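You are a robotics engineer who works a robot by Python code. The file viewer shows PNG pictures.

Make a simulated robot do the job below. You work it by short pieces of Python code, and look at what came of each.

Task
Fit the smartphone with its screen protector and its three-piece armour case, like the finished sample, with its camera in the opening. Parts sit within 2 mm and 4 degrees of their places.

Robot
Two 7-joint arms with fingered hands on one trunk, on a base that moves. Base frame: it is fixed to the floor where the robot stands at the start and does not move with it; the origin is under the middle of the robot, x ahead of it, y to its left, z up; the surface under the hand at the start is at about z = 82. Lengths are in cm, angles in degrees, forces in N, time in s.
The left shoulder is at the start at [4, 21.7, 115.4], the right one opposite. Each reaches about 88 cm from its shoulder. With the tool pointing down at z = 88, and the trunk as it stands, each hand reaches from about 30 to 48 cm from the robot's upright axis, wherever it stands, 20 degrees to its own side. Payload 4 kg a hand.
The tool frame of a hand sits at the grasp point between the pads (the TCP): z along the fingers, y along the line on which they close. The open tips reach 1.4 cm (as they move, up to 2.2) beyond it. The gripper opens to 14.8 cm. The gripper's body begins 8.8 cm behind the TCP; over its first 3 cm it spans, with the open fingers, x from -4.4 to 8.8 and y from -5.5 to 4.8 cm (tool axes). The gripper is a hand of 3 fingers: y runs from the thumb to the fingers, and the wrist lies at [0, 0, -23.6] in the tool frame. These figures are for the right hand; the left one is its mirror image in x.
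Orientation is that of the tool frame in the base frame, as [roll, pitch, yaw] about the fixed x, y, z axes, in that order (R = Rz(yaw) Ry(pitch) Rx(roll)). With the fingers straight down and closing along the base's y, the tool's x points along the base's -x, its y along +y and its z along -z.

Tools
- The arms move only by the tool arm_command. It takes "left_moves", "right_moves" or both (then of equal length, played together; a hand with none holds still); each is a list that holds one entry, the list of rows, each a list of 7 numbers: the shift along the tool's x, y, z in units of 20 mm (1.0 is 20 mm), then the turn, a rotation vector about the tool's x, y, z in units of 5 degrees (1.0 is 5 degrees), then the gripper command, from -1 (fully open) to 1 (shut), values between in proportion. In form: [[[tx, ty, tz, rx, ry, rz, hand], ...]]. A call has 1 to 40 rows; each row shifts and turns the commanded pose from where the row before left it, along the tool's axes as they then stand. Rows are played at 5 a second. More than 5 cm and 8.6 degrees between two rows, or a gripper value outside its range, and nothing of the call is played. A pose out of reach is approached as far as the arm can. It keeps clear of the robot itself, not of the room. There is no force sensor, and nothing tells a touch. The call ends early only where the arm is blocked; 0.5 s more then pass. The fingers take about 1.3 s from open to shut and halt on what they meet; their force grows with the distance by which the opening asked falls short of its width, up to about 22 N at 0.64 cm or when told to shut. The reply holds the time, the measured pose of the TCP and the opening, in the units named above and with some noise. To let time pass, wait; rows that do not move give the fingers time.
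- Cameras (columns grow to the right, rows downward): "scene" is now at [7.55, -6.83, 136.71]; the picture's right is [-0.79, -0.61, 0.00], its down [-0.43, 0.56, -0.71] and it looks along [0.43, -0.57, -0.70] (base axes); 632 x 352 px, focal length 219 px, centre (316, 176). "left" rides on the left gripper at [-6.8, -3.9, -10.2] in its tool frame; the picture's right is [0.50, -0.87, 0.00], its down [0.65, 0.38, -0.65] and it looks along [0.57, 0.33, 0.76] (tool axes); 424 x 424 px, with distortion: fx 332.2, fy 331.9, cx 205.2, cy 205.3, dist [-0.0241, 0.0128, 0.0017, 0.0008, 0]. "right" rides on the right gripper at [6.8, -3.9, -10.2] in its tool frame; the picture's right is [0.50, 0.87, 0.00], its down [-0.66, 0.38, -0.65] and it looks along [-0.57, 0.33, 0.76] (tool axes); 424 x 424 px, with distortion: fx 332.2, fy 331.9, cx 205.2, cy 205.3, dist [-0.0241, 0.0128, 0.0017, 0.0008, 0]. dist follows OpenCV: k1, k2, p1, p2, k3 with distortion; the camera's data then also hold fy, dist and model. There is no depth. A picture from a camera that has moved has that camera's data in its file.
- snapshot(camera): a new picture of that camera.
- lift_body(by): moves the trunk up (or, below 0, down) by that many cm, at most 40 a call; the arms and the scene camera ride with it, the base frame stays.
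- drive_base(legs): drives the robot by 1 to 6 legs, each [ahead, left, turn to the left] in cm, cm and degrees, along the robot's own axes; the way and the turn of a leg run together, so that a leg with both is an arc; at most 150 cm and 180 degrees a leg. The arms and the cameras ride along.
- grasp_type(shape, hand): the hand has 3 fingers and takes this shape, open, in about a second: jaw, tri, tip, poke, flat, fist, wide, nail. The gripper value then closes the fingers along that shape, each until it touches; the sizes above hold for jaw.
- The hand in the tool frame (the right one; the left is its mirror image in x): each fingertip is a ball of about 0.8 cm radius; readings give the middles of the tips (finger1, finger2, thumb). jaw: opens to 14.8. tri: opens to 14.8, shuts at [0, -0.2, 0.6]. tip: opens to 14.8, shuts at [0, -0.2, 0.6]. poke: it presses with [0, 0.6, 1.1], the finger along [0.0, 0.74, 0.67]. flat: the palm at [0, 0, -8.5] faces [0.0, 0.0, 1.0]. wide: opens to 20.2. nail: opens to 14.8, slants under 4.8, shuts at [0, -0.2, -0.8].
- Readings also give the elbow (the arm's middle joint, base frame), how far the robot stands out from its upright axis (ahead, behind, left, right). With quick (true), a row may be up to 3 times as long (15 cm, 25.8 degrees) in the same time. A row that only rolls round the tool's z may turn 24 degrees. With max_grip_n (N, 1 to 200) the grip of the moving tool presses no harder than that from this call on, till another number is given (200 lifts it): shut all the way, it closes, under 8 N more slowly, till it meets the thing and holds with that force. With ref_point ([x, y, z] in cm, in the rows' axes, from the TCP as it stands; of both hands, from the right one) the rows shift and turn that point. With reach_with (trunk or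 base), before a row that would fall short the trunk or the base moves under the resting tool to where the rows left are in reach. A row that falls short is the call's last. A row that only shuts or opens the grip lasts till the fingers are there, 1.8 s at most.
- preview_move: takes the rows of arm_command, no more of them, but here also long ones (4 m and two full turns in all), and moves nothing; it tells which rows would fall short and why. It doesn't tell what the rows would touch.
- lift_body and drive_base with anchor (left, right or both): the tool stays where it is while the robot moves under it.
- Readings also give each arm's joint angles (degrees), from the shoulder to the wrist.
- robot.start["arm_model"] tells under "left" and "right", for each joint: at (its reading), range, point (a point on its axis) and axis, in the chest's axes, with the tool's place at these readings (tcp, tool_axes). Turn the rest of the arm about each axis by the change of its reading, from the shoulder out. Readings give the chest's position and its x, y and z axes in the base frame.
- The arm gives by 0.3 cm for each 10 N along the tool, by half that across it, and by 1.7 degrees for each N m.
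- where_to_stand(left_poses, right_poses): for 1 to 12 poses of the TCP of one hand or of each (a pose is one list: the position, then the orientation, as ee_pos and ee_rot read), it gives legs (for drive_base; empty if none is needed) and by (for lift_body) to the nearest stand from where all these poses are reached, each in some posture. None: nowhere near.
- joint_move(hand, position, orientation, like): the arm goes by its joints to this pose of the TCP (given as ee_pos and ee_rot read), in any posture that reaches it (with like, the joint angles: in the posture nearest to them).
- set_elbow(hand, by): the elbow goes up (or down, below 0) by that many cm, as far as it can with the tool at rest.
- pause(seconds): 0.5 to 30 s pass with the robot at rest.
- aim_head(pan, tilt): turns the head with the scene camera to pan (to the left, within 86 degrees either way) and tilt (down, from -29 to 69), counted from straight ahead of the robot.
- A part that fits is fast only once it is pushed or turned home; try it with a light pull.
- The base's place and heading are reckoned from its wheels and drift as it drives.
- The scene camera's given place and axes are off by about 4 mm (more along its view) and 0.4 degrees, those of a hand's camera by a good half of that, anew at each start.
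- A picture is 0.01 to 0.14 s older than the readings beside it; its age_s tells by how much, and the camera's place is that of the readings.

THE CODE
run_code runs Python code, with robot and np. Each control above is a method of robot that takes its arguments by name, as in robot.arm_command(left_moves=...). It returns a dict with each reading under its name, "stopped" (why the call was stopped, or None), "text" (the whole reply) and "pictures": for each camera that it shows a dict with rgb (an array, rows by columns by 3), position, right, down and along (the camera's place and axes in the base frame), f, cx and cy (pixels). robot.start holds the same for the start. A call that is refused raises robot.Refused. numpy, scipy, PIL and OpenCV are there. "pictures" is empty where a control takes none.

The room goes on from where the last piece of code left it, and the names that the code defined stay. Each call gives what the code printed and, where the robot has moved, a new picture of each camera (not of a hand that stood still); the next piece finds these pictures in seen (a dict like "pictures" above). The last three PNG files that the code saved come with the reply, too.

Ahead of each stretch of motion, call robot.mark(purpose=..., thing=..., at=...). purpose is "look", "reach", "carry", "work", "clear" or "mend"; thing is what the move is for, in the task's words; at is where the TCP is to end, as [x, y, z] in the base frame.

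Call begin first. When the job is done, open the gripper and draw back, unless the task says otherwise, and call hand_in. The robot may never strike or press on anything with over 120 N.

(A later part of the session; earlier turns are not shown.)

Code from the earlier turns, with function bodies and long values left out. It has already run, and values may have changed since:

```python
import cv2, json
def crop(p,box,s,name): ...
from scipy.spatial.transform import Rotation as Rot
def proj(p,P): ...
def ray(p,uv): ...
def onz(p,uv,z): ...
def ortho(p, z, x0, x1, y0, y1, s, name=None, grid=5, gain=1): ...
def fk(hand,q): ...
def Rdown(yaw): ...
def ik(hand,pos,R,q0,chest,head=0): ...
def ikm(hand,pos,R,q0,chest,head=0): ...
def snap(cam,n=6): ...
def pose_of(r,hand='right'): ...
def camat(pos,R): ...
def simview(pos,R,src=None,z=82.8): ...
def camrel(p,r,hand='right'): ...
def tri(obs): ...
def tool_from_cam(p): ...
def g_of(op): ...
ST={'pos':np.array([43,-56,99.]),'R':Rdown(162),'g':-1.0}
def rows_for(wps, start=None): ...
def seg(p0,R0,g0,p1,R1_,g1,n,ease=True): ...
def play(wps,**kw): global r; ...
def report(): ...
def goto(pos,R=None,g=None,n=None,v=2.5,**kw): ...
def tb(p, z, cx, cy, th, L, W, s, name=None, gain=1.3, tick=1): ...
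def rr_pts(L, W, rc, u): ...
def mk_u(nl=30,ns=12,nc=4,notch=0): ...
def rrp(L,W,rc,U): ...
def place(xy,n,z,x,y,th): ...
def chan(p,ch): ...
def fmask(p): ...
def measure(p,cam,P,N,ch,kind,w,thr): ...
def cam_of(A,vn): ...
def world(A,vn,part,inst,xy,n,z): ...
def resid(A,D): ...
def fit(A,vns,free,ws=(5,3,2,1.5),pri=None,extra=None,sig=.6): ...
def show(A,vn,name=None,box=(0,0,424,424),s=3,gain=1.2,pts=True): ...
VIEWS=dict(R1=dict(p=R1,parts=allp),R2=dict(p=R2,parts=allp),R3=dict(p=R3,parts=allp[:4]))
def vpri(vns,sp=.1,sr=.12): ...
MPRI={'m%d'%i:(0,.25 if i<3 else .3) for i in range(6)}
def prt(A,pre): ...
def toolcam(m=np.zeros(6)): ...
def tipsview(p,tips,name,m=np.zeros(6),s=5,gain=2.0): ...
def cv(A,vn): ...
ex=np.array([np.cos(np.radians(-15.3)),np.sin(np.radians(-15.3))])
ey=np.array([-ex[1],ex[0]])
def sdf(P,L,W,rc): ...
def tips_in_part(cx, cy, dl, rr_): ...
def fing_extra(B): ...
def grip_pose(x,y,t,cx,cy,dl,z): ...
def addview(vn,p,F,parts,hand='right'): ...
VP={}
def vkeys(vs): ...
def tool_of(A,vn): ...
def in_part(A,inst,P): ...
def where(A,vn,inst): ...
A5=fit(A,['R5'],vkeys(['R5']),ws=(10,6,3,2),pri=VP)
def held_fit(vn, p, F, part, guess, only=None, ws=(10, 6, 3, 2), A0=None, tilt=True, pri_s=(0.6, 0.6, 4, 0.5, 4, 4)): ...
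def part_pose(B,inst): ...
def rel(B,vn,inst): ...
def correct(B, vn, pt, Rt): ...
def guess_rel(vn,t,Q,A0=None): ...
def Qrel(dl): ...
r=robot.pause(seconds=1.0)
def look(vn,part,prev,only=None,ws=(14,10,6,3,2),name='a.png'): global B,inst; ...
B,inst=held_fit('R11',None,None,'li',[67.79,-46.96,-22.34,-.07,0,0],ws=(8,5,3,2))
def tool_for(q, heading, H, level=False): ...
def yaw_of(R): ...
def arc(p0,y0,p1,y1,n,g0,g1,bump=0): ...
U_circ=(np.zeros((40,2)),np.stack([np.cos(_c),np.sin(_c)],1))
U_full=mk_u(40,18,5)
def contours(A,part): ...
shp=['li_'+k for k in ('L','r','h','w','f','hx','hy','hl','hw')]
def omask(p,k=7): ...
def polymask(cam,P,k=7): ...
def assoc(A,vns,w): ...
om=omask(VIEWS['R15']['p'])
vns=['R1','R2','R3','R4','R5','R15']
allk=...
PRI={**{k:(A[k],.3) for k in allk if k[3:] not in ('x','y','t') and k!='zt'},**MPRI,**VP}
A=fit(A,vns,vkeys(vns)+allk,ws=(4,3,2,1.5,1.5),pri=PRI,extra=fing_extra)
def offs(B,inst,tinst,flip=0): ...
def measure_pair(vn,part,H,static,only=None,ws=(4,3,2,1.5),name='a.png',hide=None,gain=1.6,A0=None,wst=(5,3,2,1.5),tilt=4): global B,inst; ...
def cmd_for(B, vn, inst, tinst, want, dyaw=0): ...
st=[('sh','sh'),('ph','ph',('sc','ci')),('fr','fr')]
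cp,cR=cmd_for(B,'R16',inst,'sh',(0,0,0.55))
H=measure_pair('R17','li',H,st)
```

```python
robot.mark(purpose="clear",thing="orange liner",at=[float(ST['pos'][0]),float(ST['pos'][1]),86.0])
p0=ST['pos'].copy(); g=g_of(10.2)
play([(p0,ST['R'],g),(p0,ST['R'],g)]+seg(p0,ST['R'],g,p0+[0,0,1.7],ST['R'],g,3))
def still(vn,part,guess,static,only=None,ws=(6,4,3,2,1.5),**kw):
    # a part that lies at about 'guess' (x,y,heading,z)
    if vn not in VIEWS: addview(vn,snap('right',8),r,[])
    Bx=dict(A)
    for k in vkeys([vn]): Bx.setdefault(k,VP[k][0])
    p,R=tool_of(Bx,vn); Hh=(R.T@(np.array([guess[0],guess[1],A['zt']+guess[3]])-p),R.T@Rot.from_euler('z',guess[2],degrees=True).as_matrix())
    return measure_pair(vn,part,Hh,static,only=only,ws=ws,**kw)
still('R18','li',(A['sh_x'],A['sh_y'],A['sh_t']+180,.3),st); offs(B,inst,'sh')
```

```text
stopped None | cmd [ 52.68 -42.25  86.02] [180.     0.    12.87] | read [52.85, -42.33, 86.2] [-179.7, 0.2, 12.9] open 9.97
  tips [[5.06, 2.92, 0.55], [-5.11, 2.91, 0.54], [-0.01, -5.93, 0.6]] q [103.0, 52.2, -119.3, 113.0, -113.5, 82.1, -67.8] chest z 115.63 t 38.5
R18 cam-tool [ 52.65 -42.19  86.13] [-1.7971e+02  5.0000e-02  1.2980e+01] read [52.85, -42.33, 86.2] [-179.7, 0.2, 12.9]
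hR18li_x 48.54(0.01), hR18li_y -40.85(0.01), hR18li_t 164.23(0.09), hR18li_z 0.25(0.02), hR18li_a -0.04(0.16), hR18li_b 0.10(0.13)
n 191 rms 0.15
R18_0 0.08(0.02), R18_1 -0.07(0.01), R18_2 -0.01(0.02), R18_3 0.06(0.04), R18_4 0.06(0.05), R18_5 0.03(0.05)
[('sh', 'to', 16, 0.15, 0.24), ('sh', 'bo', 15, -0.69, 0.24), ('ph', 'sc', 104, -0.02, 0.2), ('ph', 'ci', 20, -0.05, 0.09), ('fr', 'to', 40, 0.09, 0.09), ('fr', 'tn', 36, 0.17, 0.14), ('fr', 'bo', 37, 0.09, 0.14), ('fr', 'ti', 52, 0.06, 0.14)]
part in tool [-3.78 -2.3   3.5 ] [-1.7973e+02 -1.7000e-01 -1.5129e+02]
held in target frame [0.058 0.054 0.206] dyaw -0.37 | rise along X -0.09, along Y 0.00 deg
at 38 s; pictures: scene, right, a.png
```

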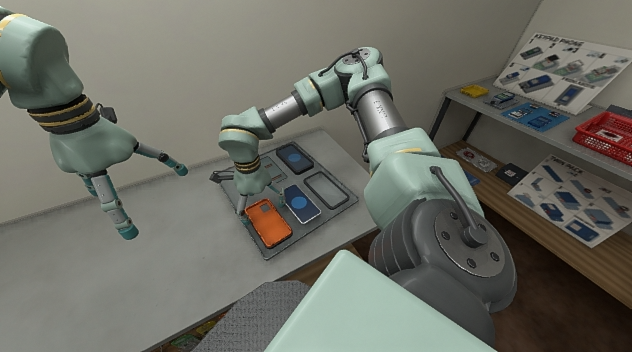

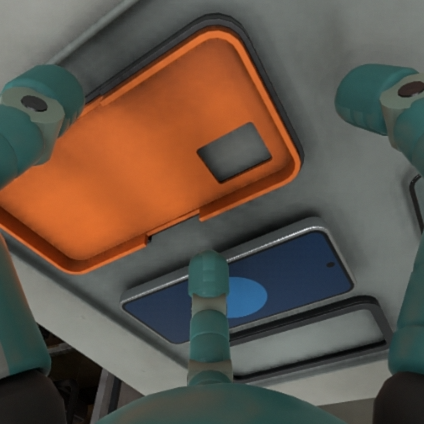

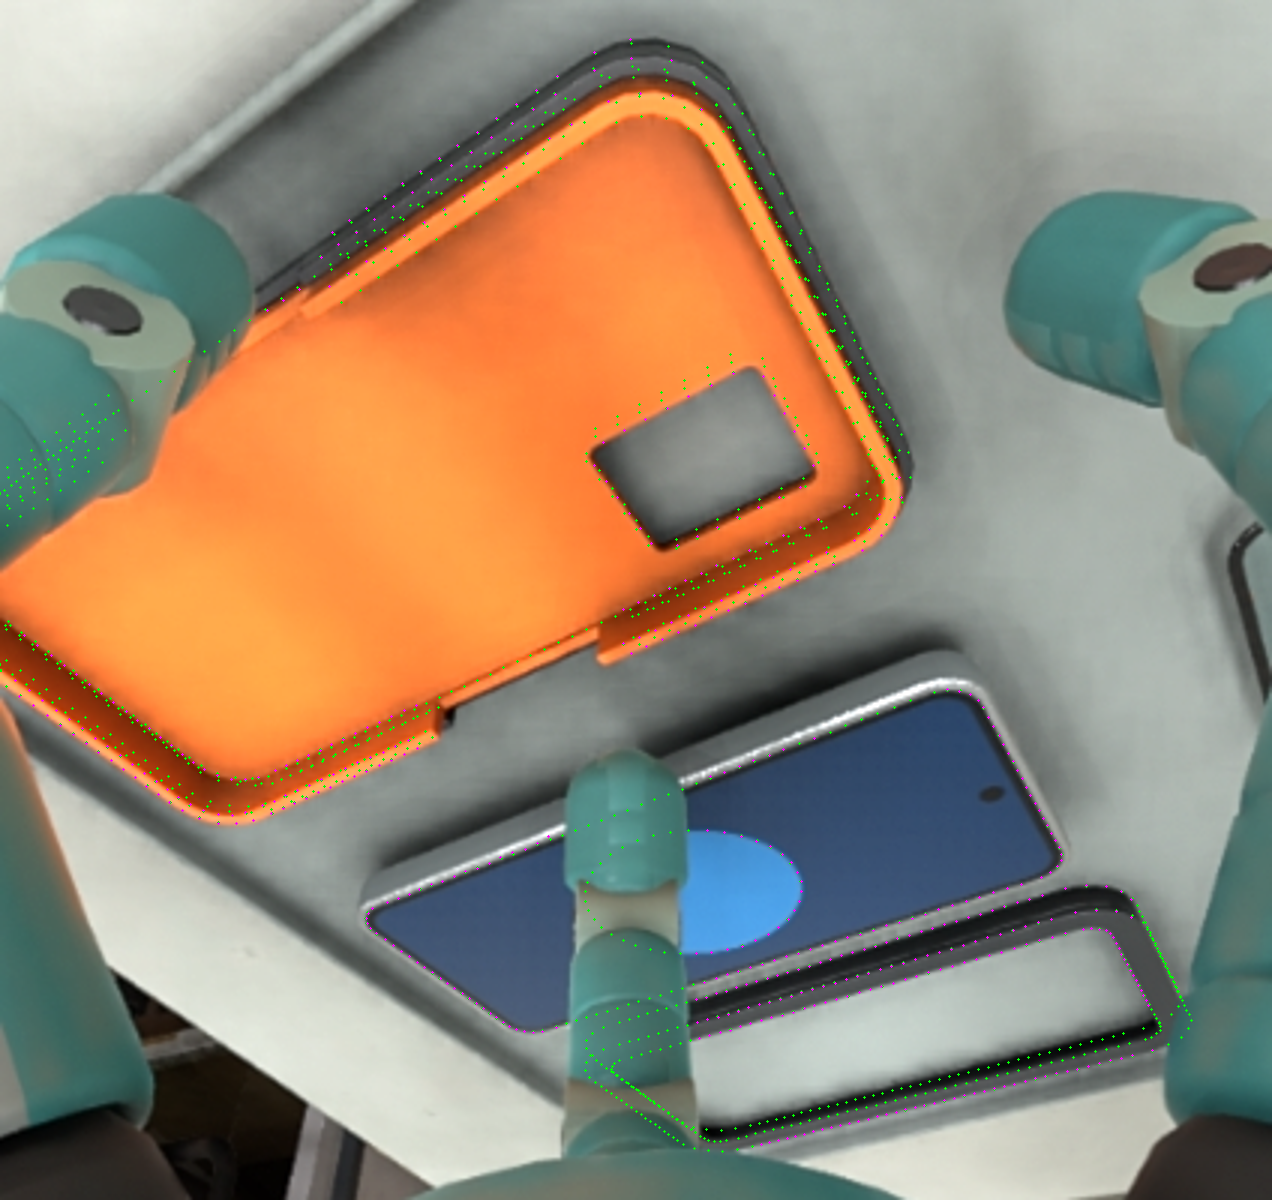

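```python
p,R=tool_of(B,'R18'); c=np.array([A['sh_x'],A['sh_y']])-.3*ex
dz=ST['pos'][2]-p[2]; print('cmd - true',(ST['pos']-p).round(2))
over=np.r_[c+(ST['pos']-p)[:2],85.7]; zc=A['zt']+.2+.23+1.4
robot.mark(purpose="work",thing="orange liner, pressed home in the shell",at=[float(over[0]),float(over[1]),round(zc,1)])
g=g_of(2.9); Rr=ST['R']
W=seg(ST['pos'],Rr,ST['g'],over,Rr,g,5)+[(over,Rr,g)]
low=over.copy(); low[2]=zc+dz-.65
W+=seg(over,Rr,g,low,Rr,g,6)+[(low,Rr,g)]
play(W,max_grip_n=8)
still('R19','li',(A['sh_x'],A['sh_y'],A['sh_t']+180,.2),st,only=('to','ti','fl','tn')); offs(B,inst,'sh'); where(B,'R19','sh')
```

```text
cmd - true [-0.04  0.   -0.1 ]
stopped None | cmd [ 48.11 -40.8   83.51] [180.     0.    12.87] | read [48.2, -40.73, 84.38] [-179.9, -0.1, 12.9] open 3.06
  tips [[1.92, 1.18, 0.48], [-2.01, 1.14, 0.59], [-0.05, -2.16, 0.59]] q [100.3, 53.9, -119.7, 122.8, -120.1, 81.2, -57.4] chest z 115.66 t 41.3
R19 cam-tool [ 48.16 -40.74  84.36] [-1.7989e+02 -1.1000e-01  1.2800e+01] read [48.2, -40.73, 84.38] [-179.9, -0.1, 12.9]
hR19li_x 48.34(0.01), hR19li_y -40.84(0.01), hR19li_t 164.75(0.13), hR19li_z 0.15(0.01), hR19li_a -0.95(0.16), hR19li_b -0.47(0.19)
n 121 rms 0.41
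R19_0 -0.03(0.02), R19_1 -0.04(0.01), R19_2 -0.09(0.02), R19_3 0.04(0.05), R19_4 0.02(0.06), R19_5 0.04(0.06)
[('sh', 'to', 14, 0.22, 0.46), ('sh', 'bo', 15, -0.99, 0.57), ('sh', 'fl', 1, -1.08, 0.0), ('ph', 'sc', 45, -0.01, 0.5), ('ph', 'ci', 40, 0.11, 0.18), ('fr', 'to', 33, 0.06, 0.11), ('fr', 'tn', 26, 0.21, 0.06), ('fr', 'bo', 28, -0.08, 0.14), ('fr', 'ti', 24, 0.08, 0.06)]
part in tool [0.13 0.14 1.79] [-179.06   -0.66 -151.91]
held in target frame [-0.151 -0.043  0.052] dyaw 0.07 | rise along X 0.68, along Y -0.75 deg
tool [ 48.13 -40.78  84.27] [-1.7984e+02 -1.0000e-01  1.2840e+01] | in part [[-0.33  0.02  1.84]] dyaw 28.16
tips in part [[1.92, -0.12, 1.36], [-1.56, -1.94, 1.24], [-1.39, 1.9, 1.25]]
at 41 s; pictures: scene, right, a.png
```

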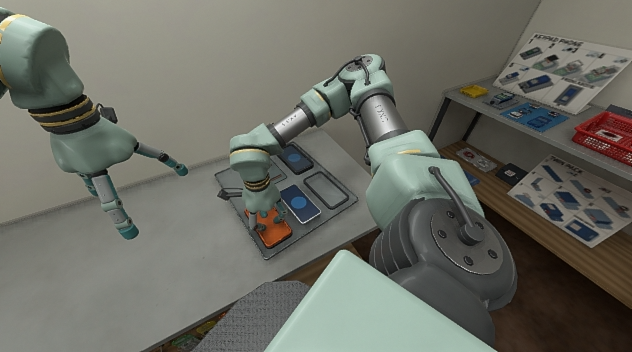

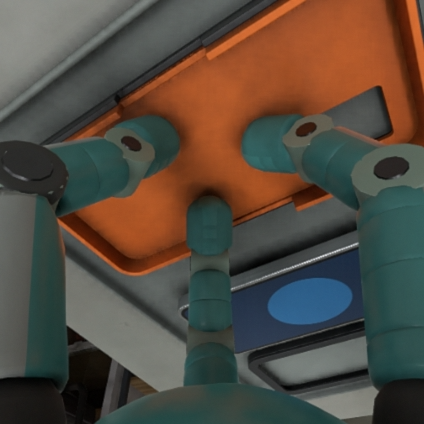

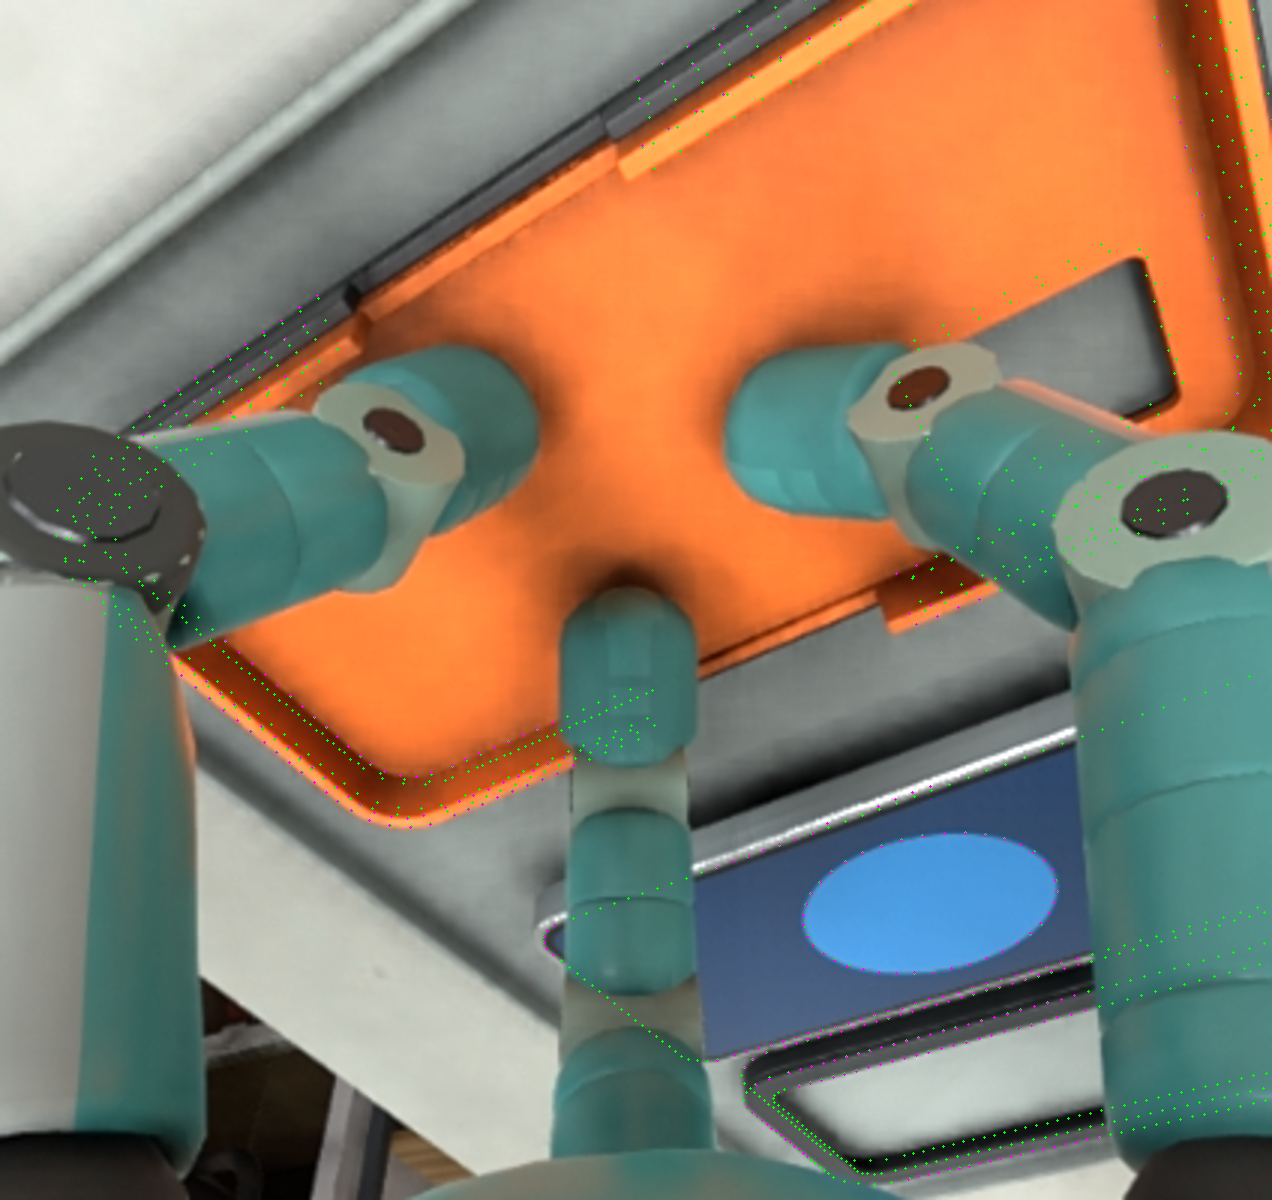

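```python
def path(keys,n):
    # smooth path through key frames (pos,yaw,g); n rows in all
    from scipy.interpolate import PchipInterpolator as PC
    K=[np.r_[ST['pos'],ST['yaw'],ST['g']]]+[np.r_[k[0],k[1],k[2]] for k in keys]; K=np.array(K,float)
    d=np.sqrt(np.linalg.norm(np.diff(K[:,:3],axis=0),axis=1)+np.abs(np.diff(K[:,3]))/3+.05); s=np.r_[0,np.cumsum(d)]/d.sum()
    f=PC(s,K,axis=0); out=[]
    for i in range(1,n+1):
        v=f(i/n); out.append((v[:3],Rdown(v[3]),float(np.clip(v[4],-1,1))))
    return out
def sync(): ST['yaw']=(yaw_of(ST['R'])-200)%360+200
sync(); BIAS=np.array([-.04,0,-.1])
PR_L,PR_W=14.4,6.9
gp,gR=grip_pose(A['pr_x'],A['pr_y'],A['pr_t']+180,-3.09,0,30,86.0); gy=(yaw_of(gR)-200)%360+200; print(gp,gy,ST['yaw'])
g=g_of(9.4); p0=ST['pos']
W=path([(np.r_[p0[:2],86.3],ST['yaw'],ST['g']),(np.r_[(p0[:2]+gp[:2])/2,88.0],gy,g),(gp+BIAS,gy,g)],15)
print(robot.preview_move(right_moves=[rows_for(W)])['text'])
robot.mark(purpose="reach",thing="screen protector",at=[float(gp[0]),float(gp[1]),84.0])
play(W); sync()
addview('R20',snap('right',8),r,[('pr','pr')])
B=dict(A); B.update({k:VP[k][0] for k in vkeys(['R20'])})
B=fit(B,['R20'],vkeys(['R20']),ws=(8,5,3,2),pri=VP); prt(B,'R20')
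T=where(B,'R20','pr'); print(sdf(T[:,:2],PR_L,PR_W,.85)-.8)
show(B,'R20','a.png',(0,0,424,400),3,gain=1.5)
```

```text
[ 66.87610007 -56.95191821  86.        ] 374.6706557597522 372.87378743030695
every row is in reach
right fingertips at the last pose, as now bent (base frame): [[69.0, -57.7, 85.5], [65.2, -58.6, 85.5], [66.3, -54.9, 85.4]]
stopped None | cmd [ 66.84 -56.95  85.9 ] [180.     0.    14.67] | read [67.01, -57.19, 85.89] [-179.9, 0.2, 14.4] open 9.31
  tips [[4.7, 2.66, 0.54], [-4.73, 2.73, 0.61], [0.03, -5.45, 0.63]] q [96.9, 45.1, -118.4, 60.9, -98.7, 85.6, -117.3] chest z 115.68 t 44.9
R20 cam-tool [ 66.8  -57.13  85.89] [-1.799e+02  1.200e-01  1.439e+01] read [67.01, -57.19, 85.89] [-179.9, 0.2, 14.4]
R20_0 -0.14(0.02), R20_1 0.02(0.03), R20_2 -0.13(0.02), R20_3 -0.03(0.08), R20_4 0.10(0.07), R20_5 0.09(0.06)
tool [ 66.65 -57.12  85.76] [-179.91    0.22   14.48] | in part [[ 2.92 -0.22  3.33]] dyaw 29.81
tips in part [[8.32, -0.19, 2.77], [0.17, -4.94, 2.73], [0.23, 4.52, 2.71]]
[0.31609628 0.69393641 0.2699851 ]
at 45 s; pictures: scene, right, a.png
```

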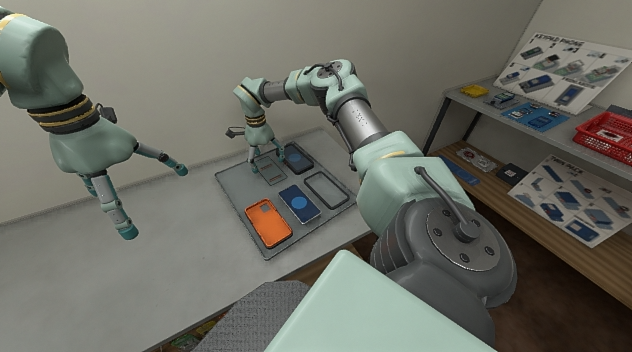

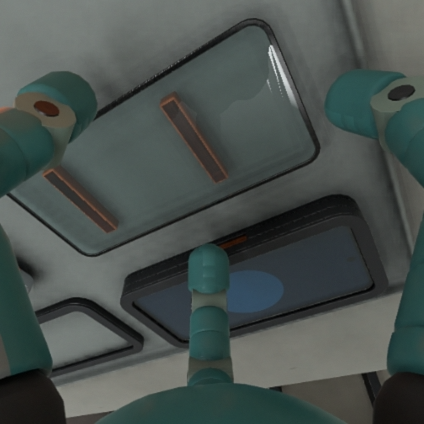

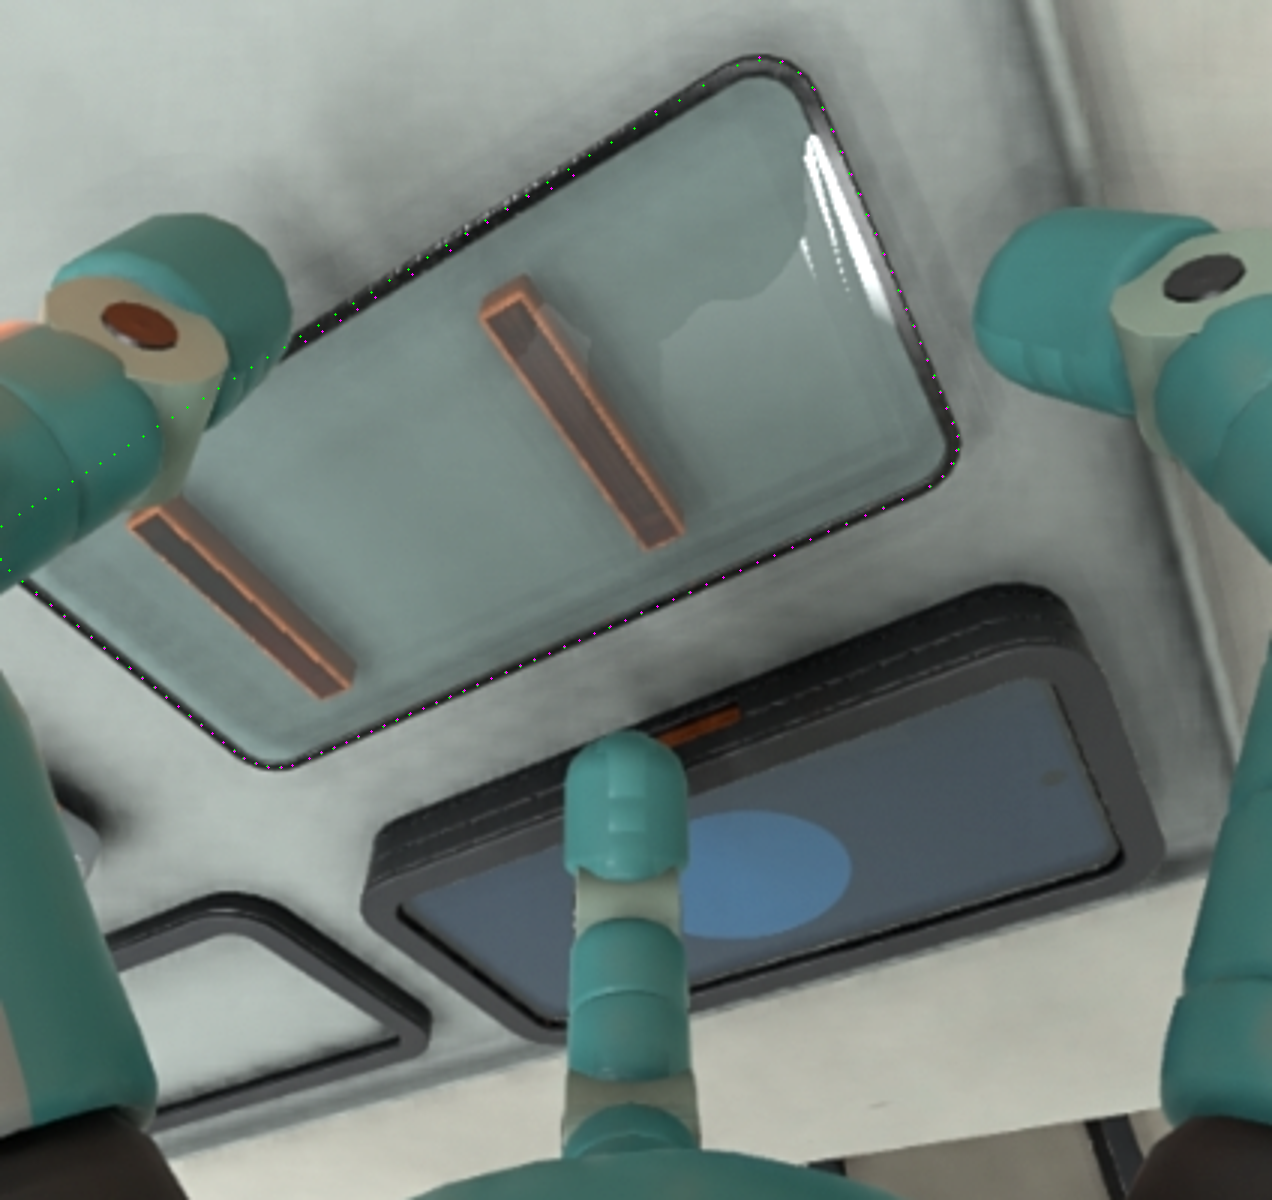

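```python
_cont0=contours
def contours(A,part):
    out=_cont0(A,part); g=lambda k:A[part+'_'+k]
    def add(name,L,W,rc,U,z,ch,kind,vis,thr,off=(0,0)):
        xy,n=rrp(L,W,rc,U); out.append((name,xy+off,n,z,ch,kind,vis,thr))
    if part=='pr':
        add('in',g('Li'),g('Wi'),g('ri'),U_full,g('h'),'Y','fall',0,4)
        add('ot',g('Lo'),g('Wo'),g('ro'),U_full,g('h'),'Y','rise',-1,4)
        add('ob',g('Lo'),g('Wo'),g('ro'),U_full,g('h')-g('th'),'Y','rise',1,4)
    if part=='sa':
        add('to',A['fr_L'],A['fr_W'],A['fr_r'],U_full,g('h'),'Y','rise',-1,4)
        add('tn',A['fr_L'],A['fr_W'],A['fr_r'],U_full,g('h'),'Y','fall',2,2)
        add('bo',A['sh_L'],A['sh_W'],A['sh_r'],U_full,0,'Y','rise',2,4)
        add('ci',2*A['ph_c'],2*A['ph_c'],A['ph_c'],U_circ,g('hp'),'B','fall',0,3,(A['ph_cx'],0))
    return out
A.update(pr_Li=14.1,pr_Wi=6.58,pr_ri=.7,pr_Lo=14.42,pr_Wo=6.9,pr_ro=.86,pr_th=.15,sa_x=61.1,sa_y=-66.35,sa_t=-15.33,sa_h=1.6,sa_hp=1.3)
PRE=('pr','pr',('in','ot','ob'))
for v in ('R1','R2','R3'): VIEWS[v]['parts']=[e if e[0]!='pr' else ('pr','pr',('ri',)) for e in VIEWS[v]['parts']]
VIEWS['R2']['parts'].append(('sa','sa')); VIEWS['R1']['parts'].append(('sa','sa'))
VIEWS['R20']['parts']=[PRE,('sa','sa'),('fr','fr')]
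VIEWS['R15']['parts']=[('sh','sh'),('ph','ph',('sc','ci')),('fr','fr')]
for k in vkeys(['R20']): A[k]=B[k]
A=fit(A,['R1','R2','R20'],['sa_x','sa_y','sa_t','sa_h','sa_hp'],ws=(6,4,3))
vns=['R1','R2','R3','R4','R5','R15','R20']
allk=[k for k in A if k[:3] in ('li_','ph_','pr_','sh_','fr_','sa_') and k not in shp+['li_W']]+['zt']+['m%d'%i for i in range(6) if i!=2]
A['m2']=0.
PRI={**{k:(A[k],.3) for k in allk if k[3:] not in ('x','y','t') and k!='zt'},**MPRI,**VP}
A=fit(A,vns,vkeys(vns)+allk,ws=(3,2,1.5,1.5),pri=PRI,extra=fing_extra)
for pre in ('zt','ph','pr','sh','fr','sa','m','R20'): prt(A,pre)
print([(e[1],e[4],len(x),round(float(np.mean(x)),2),round(float(np.std(x)),2)) for e,x in zip(A['_D'],resid(A,A['_D'])) if e[0] in('R20',)])
T=where(A,'R20','pr'); print(sdf(T[:,:2],PR_L,PR_W,.85)-.8)
show(A,'R20','a.png',(0,0,424,400),3,gain=1.8)
print('rests',in_part(A,'pr',onz(cv(A,'R20'),np.array([[482,316],[521,293],[648,549],[683,533],[131,522],[157,508],[325,699],[350,689]])/3,A['zt']+.6)).round(2).tolist())
```

```text
zt 82.42(0.04)
ph_x 45.67(0.04), ph_y -51.15(0.04), ph_t -15.27(0.14), ph_L 14.56(0.03), ph_W 7.01(0.02), ph_r 0.90(0.04), ph_h 1.48(0.01), ph_Ls 14.24(0.02), ph_Ws 6.63(0.01), ph_rs 0.73(0.03), ph_c 2.35(0.01), ph_cx -0.20(0.01)
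pr_x 63.96(0.04), pr_y -56.16(0.03), pr_t -15.31(0.14), pr_L 14.29(0.02), pr_W 6.76(0.01), pr_r 0.78(0.04), pr_h 0.73(0.01), pr_Li 14.07(0.04), pr_Wi 6.56(0.02), pr_ri 0.67(0.03), pr_Lo 14.58(0.04), pr_Wo 6.96(0.02), pr_ro 0.90(0.03), pr_th 0.17(0.06)
sh_x 48.47(0.04), sh_y -40.89(0.04), sh_t -15.28(0.15), sh_L 15.85(0.03), sh_W 8.30(0.02), sh_r 1.50(0.03), sh_h 0.78(0.02), sh_f 0.22(0.02), sh_w 0.23(0.01), sh_hx 4.99(0.02), sh_hy -1.71(0.01), sh_hl 3.16(0.02), sh_hw 2.57(0.02)
fr_x 42.88(0.05), fr_y -61.38(0.05), fr_t -15.38(0.16), fr_L 15.84(0.03), fr_W 8.29(0.01), fr_r 1.52(0.03), fr_h 0.68(0.01), fr_Li 14.30(0.04), fr_Wi 6.69(0.03), fr_ri 0.67(0.09)
sa_x 61.15(0.05), sa_y -66.39(0.04), sa_t -15.27(0.14), sa_h 1.60(0.01), sa_hp 1.29(0.01)
m0 -0.33(0.03), m1 -0.04(0.03), m2 0.00(0.00), m3 -0.24(0.05), m4 -0.07(0.05), m5 0.11(0.13)
R20_0 0.04(0.05), R20_1 0.03(0.04), R20_2 -0.01(0.04), R20_3 0.05(0.07), R20_4 0.04(0.06), R20_5 0.08(0.05)
[('pr', 'in', 111, -0.06, 0.37), ('pr', 'ot', 85, -0.01, 0.12), ('pr', 'ob', 17, 0.03, 0.18), ('sa', 'to', 73, -0.04, 0.16), ('sa', 'tn', 35, 0.04, 0.17), ('sa', 'bo', 40, -0.15, 0.07), ('sa', 'ci', 25, 0.02, 0.1), ('fr', 'to', 36, 0.05, 0.06), ('fr', 'tn', 32, 0.13, 0.1), ('fr', 'bo', 35, 0.07, 0.11), ('fr', 'ti', 32, -0.02, 0.1)]
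tool [ 66.84 -57.09  85.88] [-1.7985e+02  1.4000e-01  1.4470e+01] | in part [[ 3.03 -0.14  3.46]] dyaw 29.78
tips in part [[8.43, -0.11, 2.9], [0.28, -4.86, 2.85], [0.35, 4.6, 2.84]]
[0.428906   0.60936959 0.3545463 ]
rests [[2.16, 2.35, 0.6], [2.81, 2.35, 0.6], [2.17, -2.33, 0.6], [2.82, -2.33, 0.6], [-4.76, 2.37, 0.6], [-4.19, 2.35, 0.6], [-4.78, -2.35, 0.6], [-4.2, -2.39, 0.6]]
at 45 s; pictures: a.png
```

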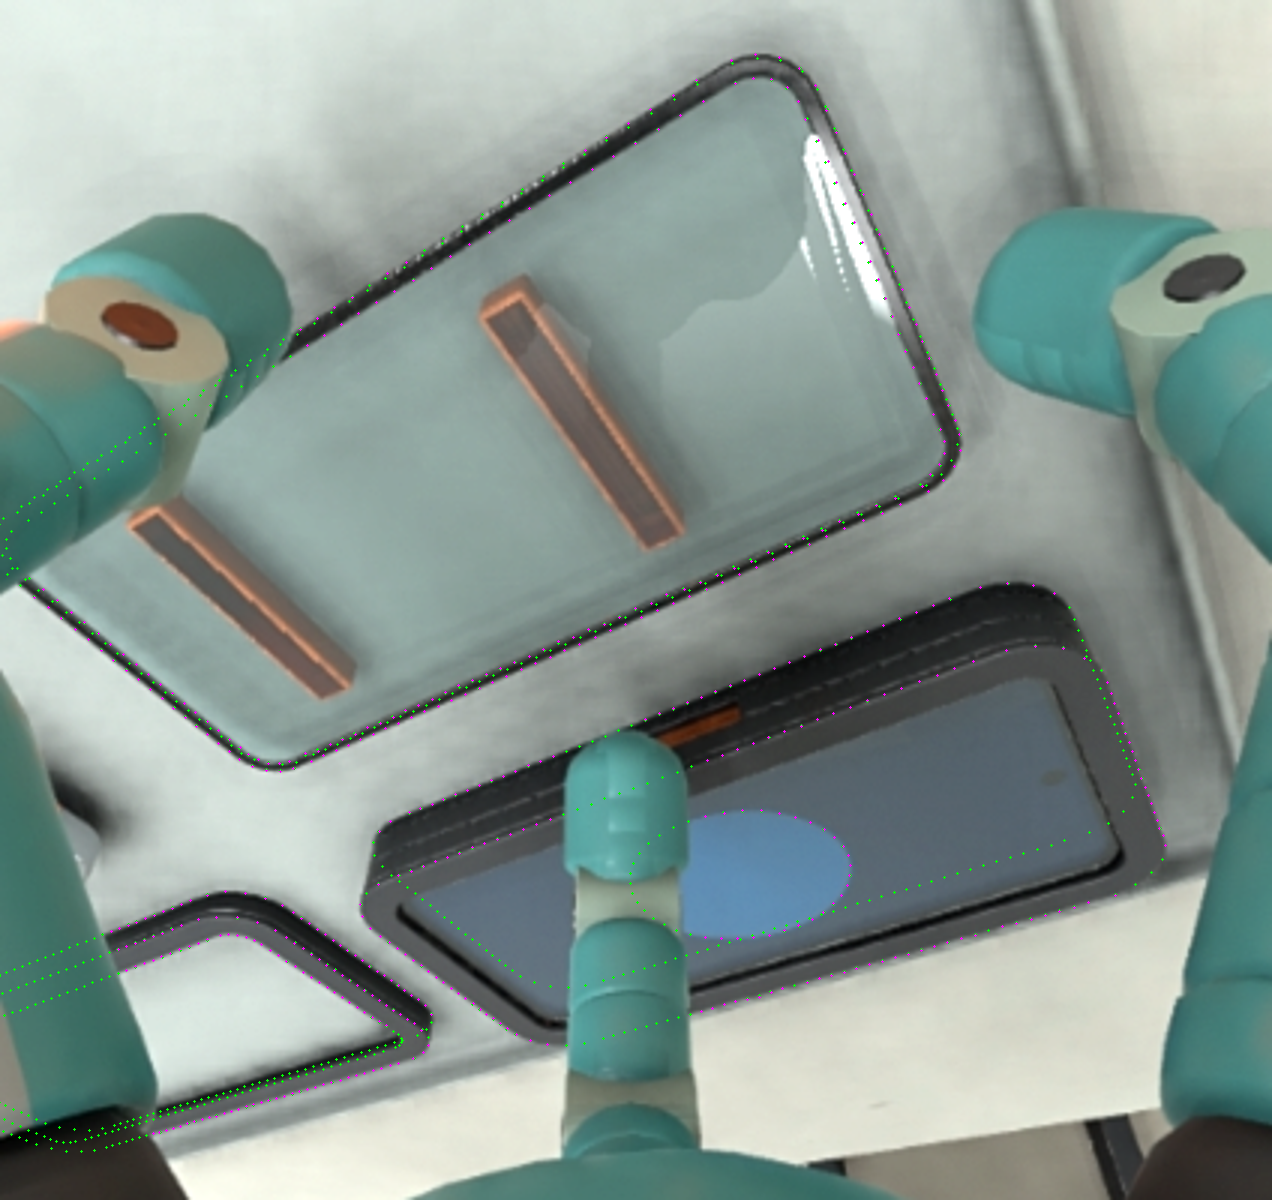

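```python
PR_L,PR_W=14.52,6.94
gp,gR=grip_pose(A['pr_x'],A['pr_y'],A['pr_t']+180,-3.13,0,30,A['zt']+1.50)
cp,cR=correct(A,'R20',gp,gR)
goto(cp,cR,n=5); sync()
stp=[('sa','sa'),('fr','fr')]
def prmask(B,vn,inst):
    xy,n=rrp(PR_L,PR_W,.9,U_full); return polymask(cam_of(B,vn),world(B,vn,'pr',inst,xy,n,B['pr_h'])[0])
H=still('R21','pr',(A['pr_x'],A['pr_y'],A['pr_t'],0),stp,only=PRE[2],hide=prmask); offs(B,inst,'pr')
T=where(B,'R21',inst); print(sdf(T[:,:2],PR_L,PR_W,.85)-.8)
```

```text
stopped None | cmd [ 66.97 -56.84  83.94] [180.     0.    14.89] | read [66.97, -56.82, 83.98] [-179.8, 0.2, 14.9] open 9.31
  tips [[4.7, 2.66, 0.54], [-4.73, 2.73, 0.61], [0.03, -5.45, 0.63]] q [94.4, 44.6, -117.7, 60.0, -98.5, 83.5, -116.9] chest z 115.68 t 46.9
R21 cam-tool [ 66.81 -56.84  84.07] [-1.798e+02  8.000e-02  1.486e+01] read [66.97, -56.82, 83.98] [-179.8, 0.2, 14.9]
hR21pr_x 63.89(0.00), hR21pr_y -56.17(0.01), hR21pr_t -15.35(0.07), hR21pr_z 0.01(0.02), hR21pr_a -0.07(0.14), hR21pr_b 0.12(0.14)
n 222 rms 0.37
R21_0 0.14(0.02), R21_1 0.01(0.02), R21_2 -0.07(0.02), R21_3 -0.06(0.04), R21_4 -0.02(0.04), R21_5 0.02(0.06)
[('sa', 'to', 72, 0.03, 0.12), ('sa', 'tn', 38, 0.07, 0.14), ('sa', 'bo', 35, -0.09, 0.1), ('sa', 'ci', 26, 0.02, 0.16), ('fr', 'to', 29, 0.05, 0.07), ('fr', 'tn', 26, 0.11, 0.17), ('fr', 'bo', 30, 0.03, 0.1), ('fr', 'ti', 25, 0.05, 0.08)]
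part in tool [-2.72 -1.4   1.61] [1.798e+02 1.200e-01 3.023e+01]
held in target frame [ 0.012 -0.033 -0.018] dyaw -0.05 | rise along X -0.02, along Y -0.12 deg
tool [ 66.96 -56.85  84.  ] [-1.7986e+02  8.0000e-02  1.4880e+01] | in part [[3.06 0.16 1.58]] dyaw 30.23
tips in part [[8.46, 0.23, 1.03], [0.35, -4.58, 0.97], [0.34, 4.88, 0.97]]
[0.40092383 0.30933948 0.61482009]
at 47 s; pictures: scene, right, a.png
```

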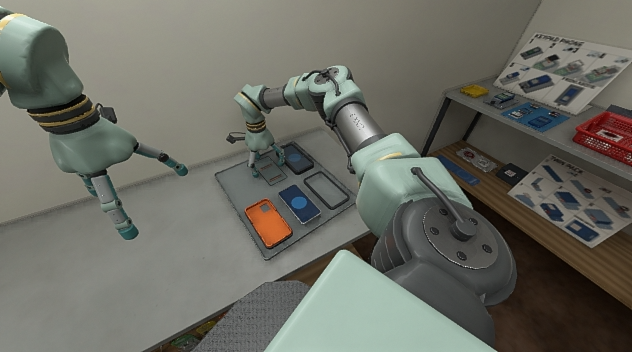

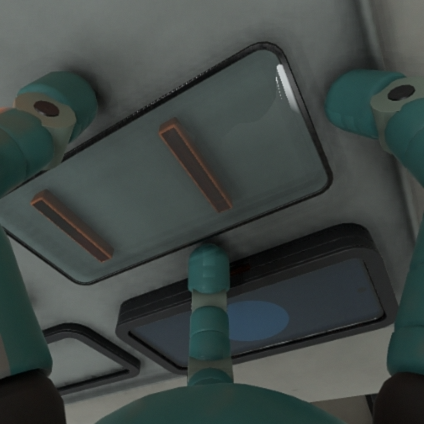

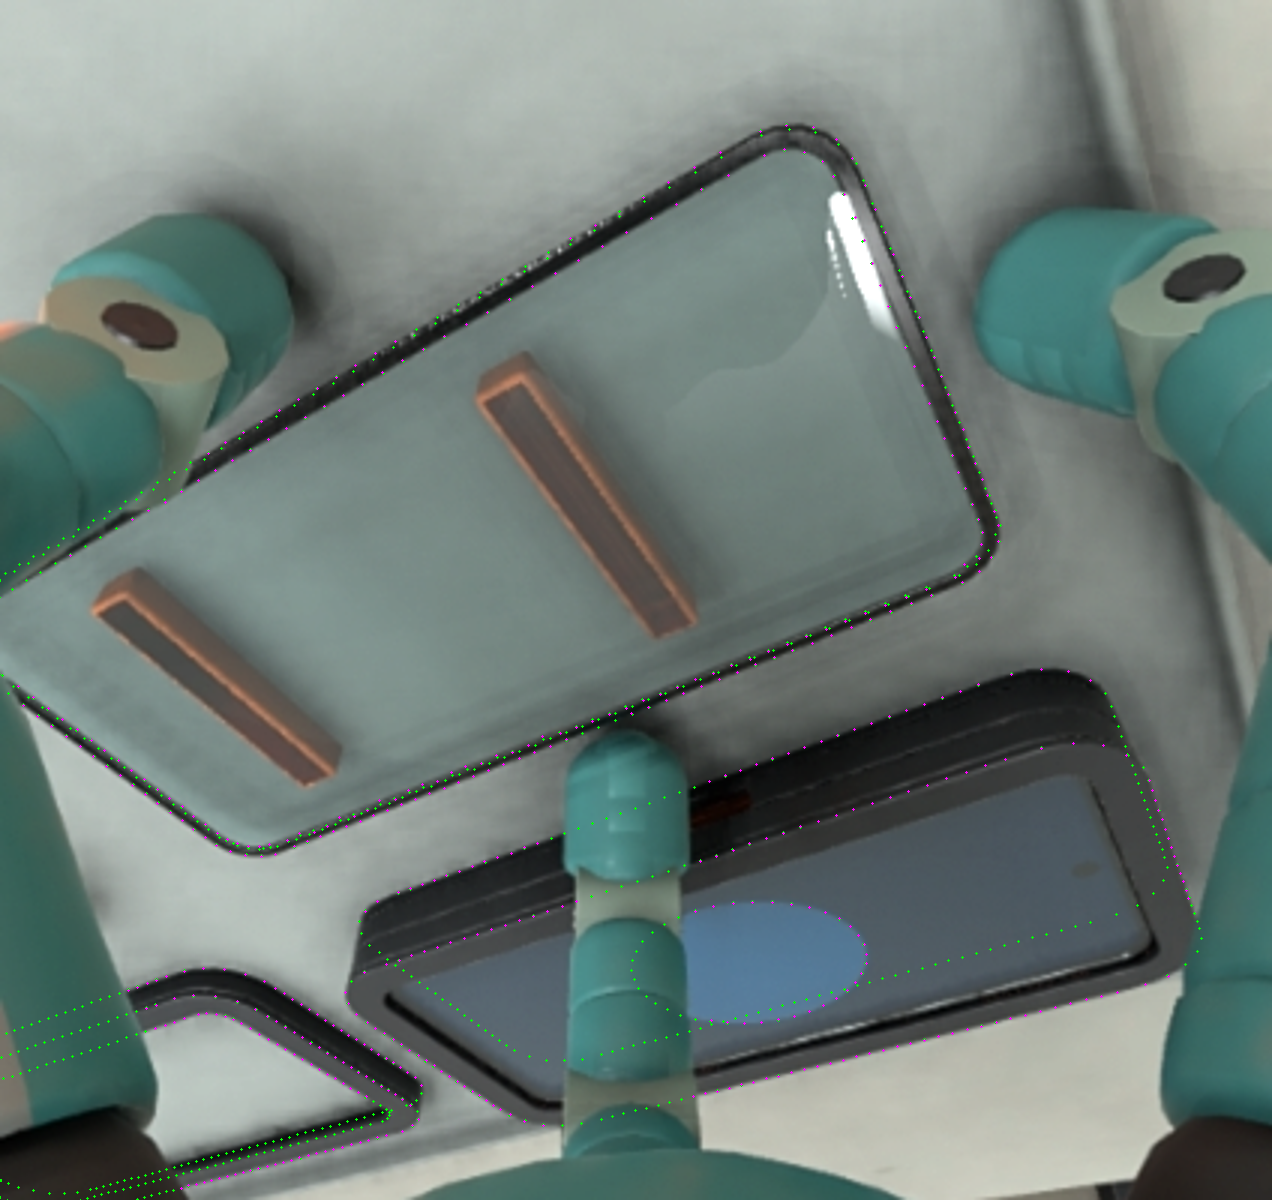

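```python
tgt=ST['pos']+np.r_[.06*ex-.13*ey,-.15]; Rr=ST['R']
play([(tgt,Rr,ST['g']),(tgt,Rr,ST['g']),(tgt,Rr,1.0),(tgt,Rr,1.0),(tgt,Rr,1.0)],max_grip_n=4)
def tips_held(vn,L,W,rc=.85):
    pt,R=tool_of(B,vn); q,Q=part_pose(B,inst); T=(pt+np.array(r['right_fingertips'])@R.T-q)@Q
    print('tips in part',T.round(2).tolist(),(sdf(T[:,:2],L,W,rc)-.8).round(2),'tool z over tray',round(pt[2]-B['zt'],2))
H=still('R22','pr',(A['pr_x'],A['pr_y'],A['pr_t'],0),stp,only=PRE[2],hide=prmask); offs(B,inst,'pr'); tips_held('R22',PR_L,PR_W)
```

```text
stopped None | cmd [ 66.99 -56.98  83.79] [180.     0.    14.89] | read [67.0, -56.86, 83.85] [-179.9, 0.2, 14.9] open 7.72
  tips [[4.02, 2.29, 0.54], [-4.06, 2.54, 0.54], [-0.01, -4.58, 0.61]] q [94.2, 44.4, -117.7, 59.6, -98.3, 83.4, -117.2] chest z 115.68 t 48.7
R22 cam-tool [ 67.02 -56.85  83.84] [-179.99    0.18   14.82] read [67.0, -56.86, 83.85] [-179.9, 0.2, 14.9]
hR22pr_x 63.84(0.01), hR22pr_y -56.15(0.01), hR22pr_t -15.48(0.10), hR22pr_z -0.08(0.02), hR22pr_a -0.35(0.21), hR22pr_b 0.27(0.17)
n 172 rms 0.41
R22_0 -0.08(0.02), R22_1 -0.11(0.02), R22_2 0.05(0.02), R22_3 0.06(0.05), R22_4 -0.03(0.04), R22_5 0.03(0.06)
[('sa', 'to', 66, 0.02, 0.15), ('sa', 'tn', 38, 0.05, 0.17), ('sa', 'bo', 36, -0.11, 0.1), ('sa', 'ci', 25, -0.01, 0.12), ('fr', 'to', 28, 0.0, 0.05), ('fr', 'tn', 25, 0.08, 0.19), ('fr', 'bo', 28, 0.01, 0.09), ('fr', 'ti', 23, 0.04, 0.06)]
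part in tool [-2.88 -1.49  1.52] [1.7964e+02 3.0000e-02 3.0340e+01]
held in target frame [-0.147 -0.126 -0.048] dyaw -0.18 | rise along X -0.12, along Y -0.38 deg
tips in part [[7.87, 0.21, 0.97], [1.02, -4.08, 0.95], [0.92, 4.11, 0.93]] [-0.19 -0.19 -0.16] tool z over tray 1.46
at 49 s; pictures: scene, right, a.png
```

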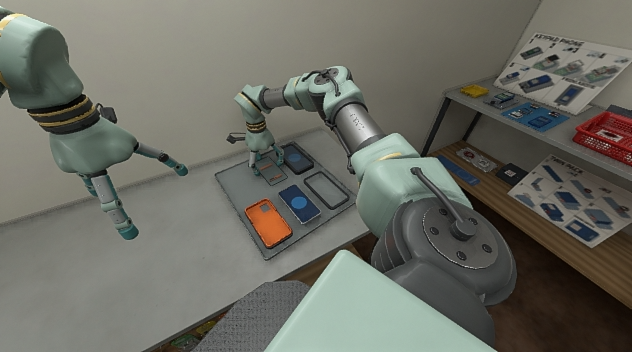

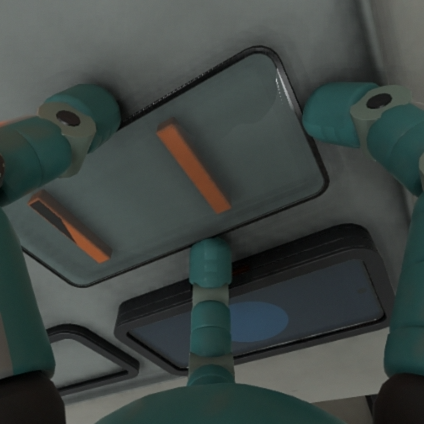

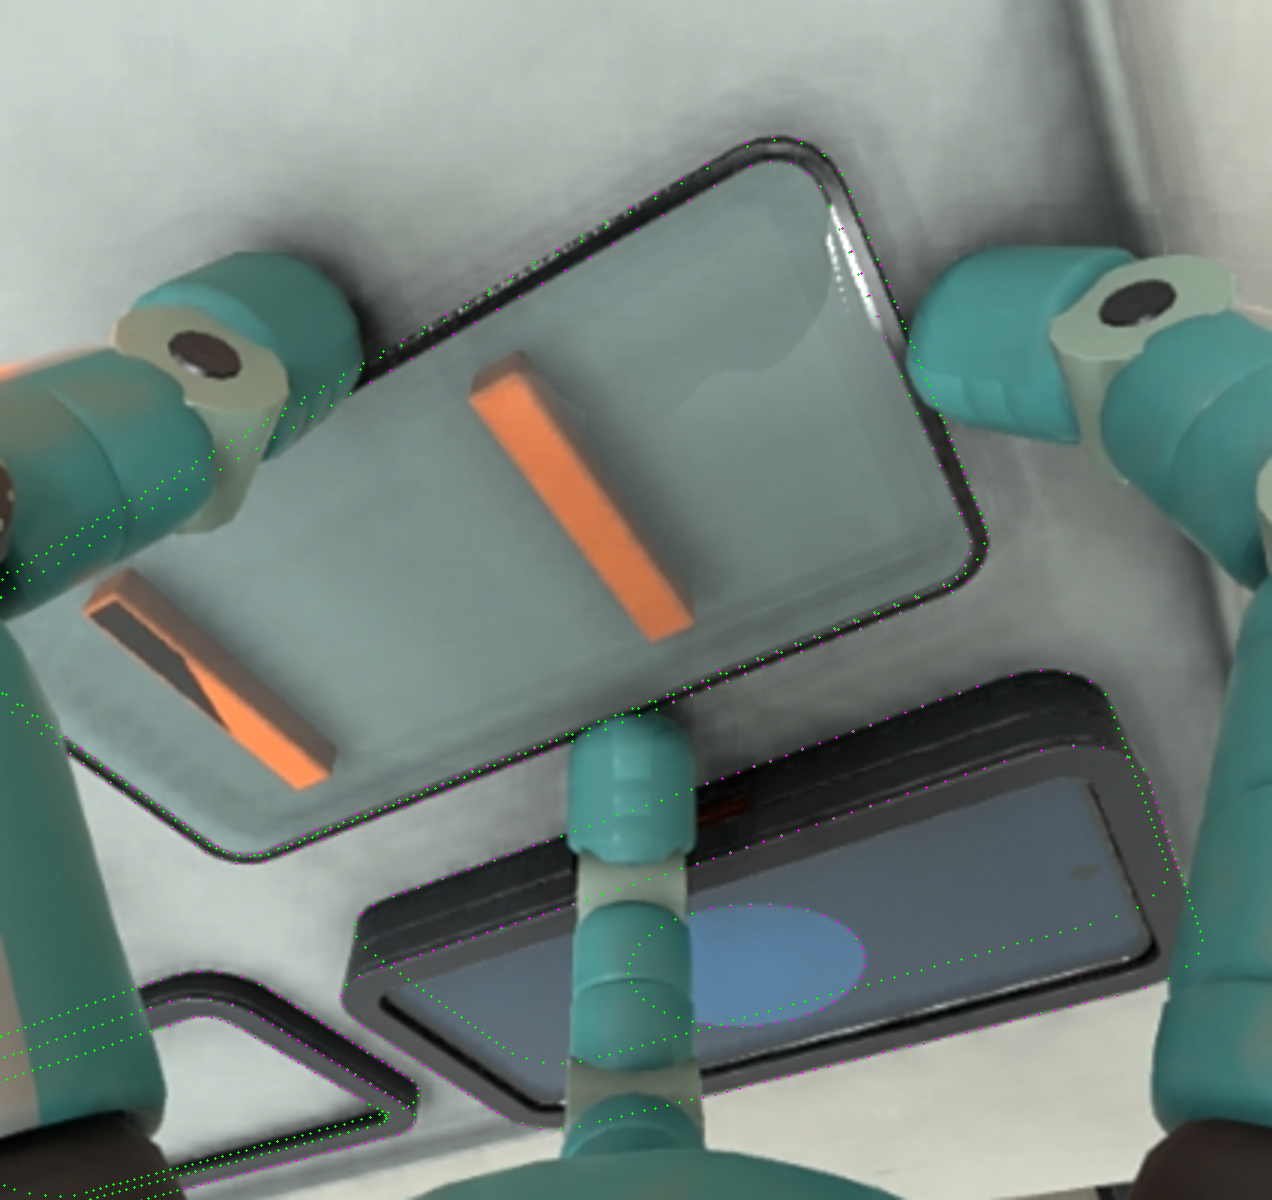

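```python
robot.mark(purpose="carry",thing="screen protector onto the smartphone",at=[48.8,-52.0,84.9])
goto(ST['pos']+[0,0,1.2],n=4)
H=measure_pair('R23','pr',H,stp,only=PRE[2],hide=prmask,ws=(8,5,3,2,1.5)); offs(B,inst,'pr'); tips_held('R23',PR_L,PR_W)
```

```text
stopped None | cmd [ 66.99 -56.98  84.99] [180.     0.    14.89] | read [66.82, -57.0, 85.12] [-179.9, 0.2, 14.9] open 5.04
  tips [[2.95, 1.68, 0.59], [-3.0, 1.71, 0.53], [-0.01, -3.33, 0.52]] q [95.8, 44.9, -118.0, 60.5, -98.7, 84.7, -117.4] chest z 115.67 t 50.1
R23 cam-tool [ 66.89 -56.91  85.02] [-180.      0.18   14.96] read [66.82, -57.0, 85.12] [-179.9, 0.2, 14.9]
hR23pr_x 63.69(0.01), hR23pr_y -56.02(0.03), hR23pr_t -15.16(0.23), hR23pr_z -0.05(0.07), hR23pr_a 1.95(0.74), hR23pr_b -0.06(0.45)
n 114 rms 0.34
R23_0 -0.03(0.02), R23_1 -0.14(0.02), R23_2 0.08(0.02), R23_3 0.06(0.05), R23_4 -0.08(0.04), R23_5 -0.04(0.06)
[('sa', 'to', 56, 0.0, 0.23), ('sa', 'tn', 40, 0.06, 0.17), ('sa', 'bo', 35, -0.1, 0.09), ('sa', 'ci', 24, 0.0, 0.09), ('fr', 'to', 32, -0.1, 0.23), ('fr', 'tn', 24, 0.09, 0.15), ('fr', 'bo', 25, -0.01, 0.1), ('fr', 'ti', 24, -0.01, 0.07)]
part in tool [-2.81 -1.72  2.71] [-178.05   -0.26   30.08]
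held in target frame [-0.26  -0.006 -0.032] dyaw 0.15 | rise along X -0.36, along Y 1.94 deg
tips in part [[6.68, 0.02, 2.15], [1.54, -2.99, 2.29], [1.61, 2.87, 2.1]] [-1.38 -1.28 -1.4 ] tool z over tray 2.67
at 51 s; pictures: scene, right, a.png
```

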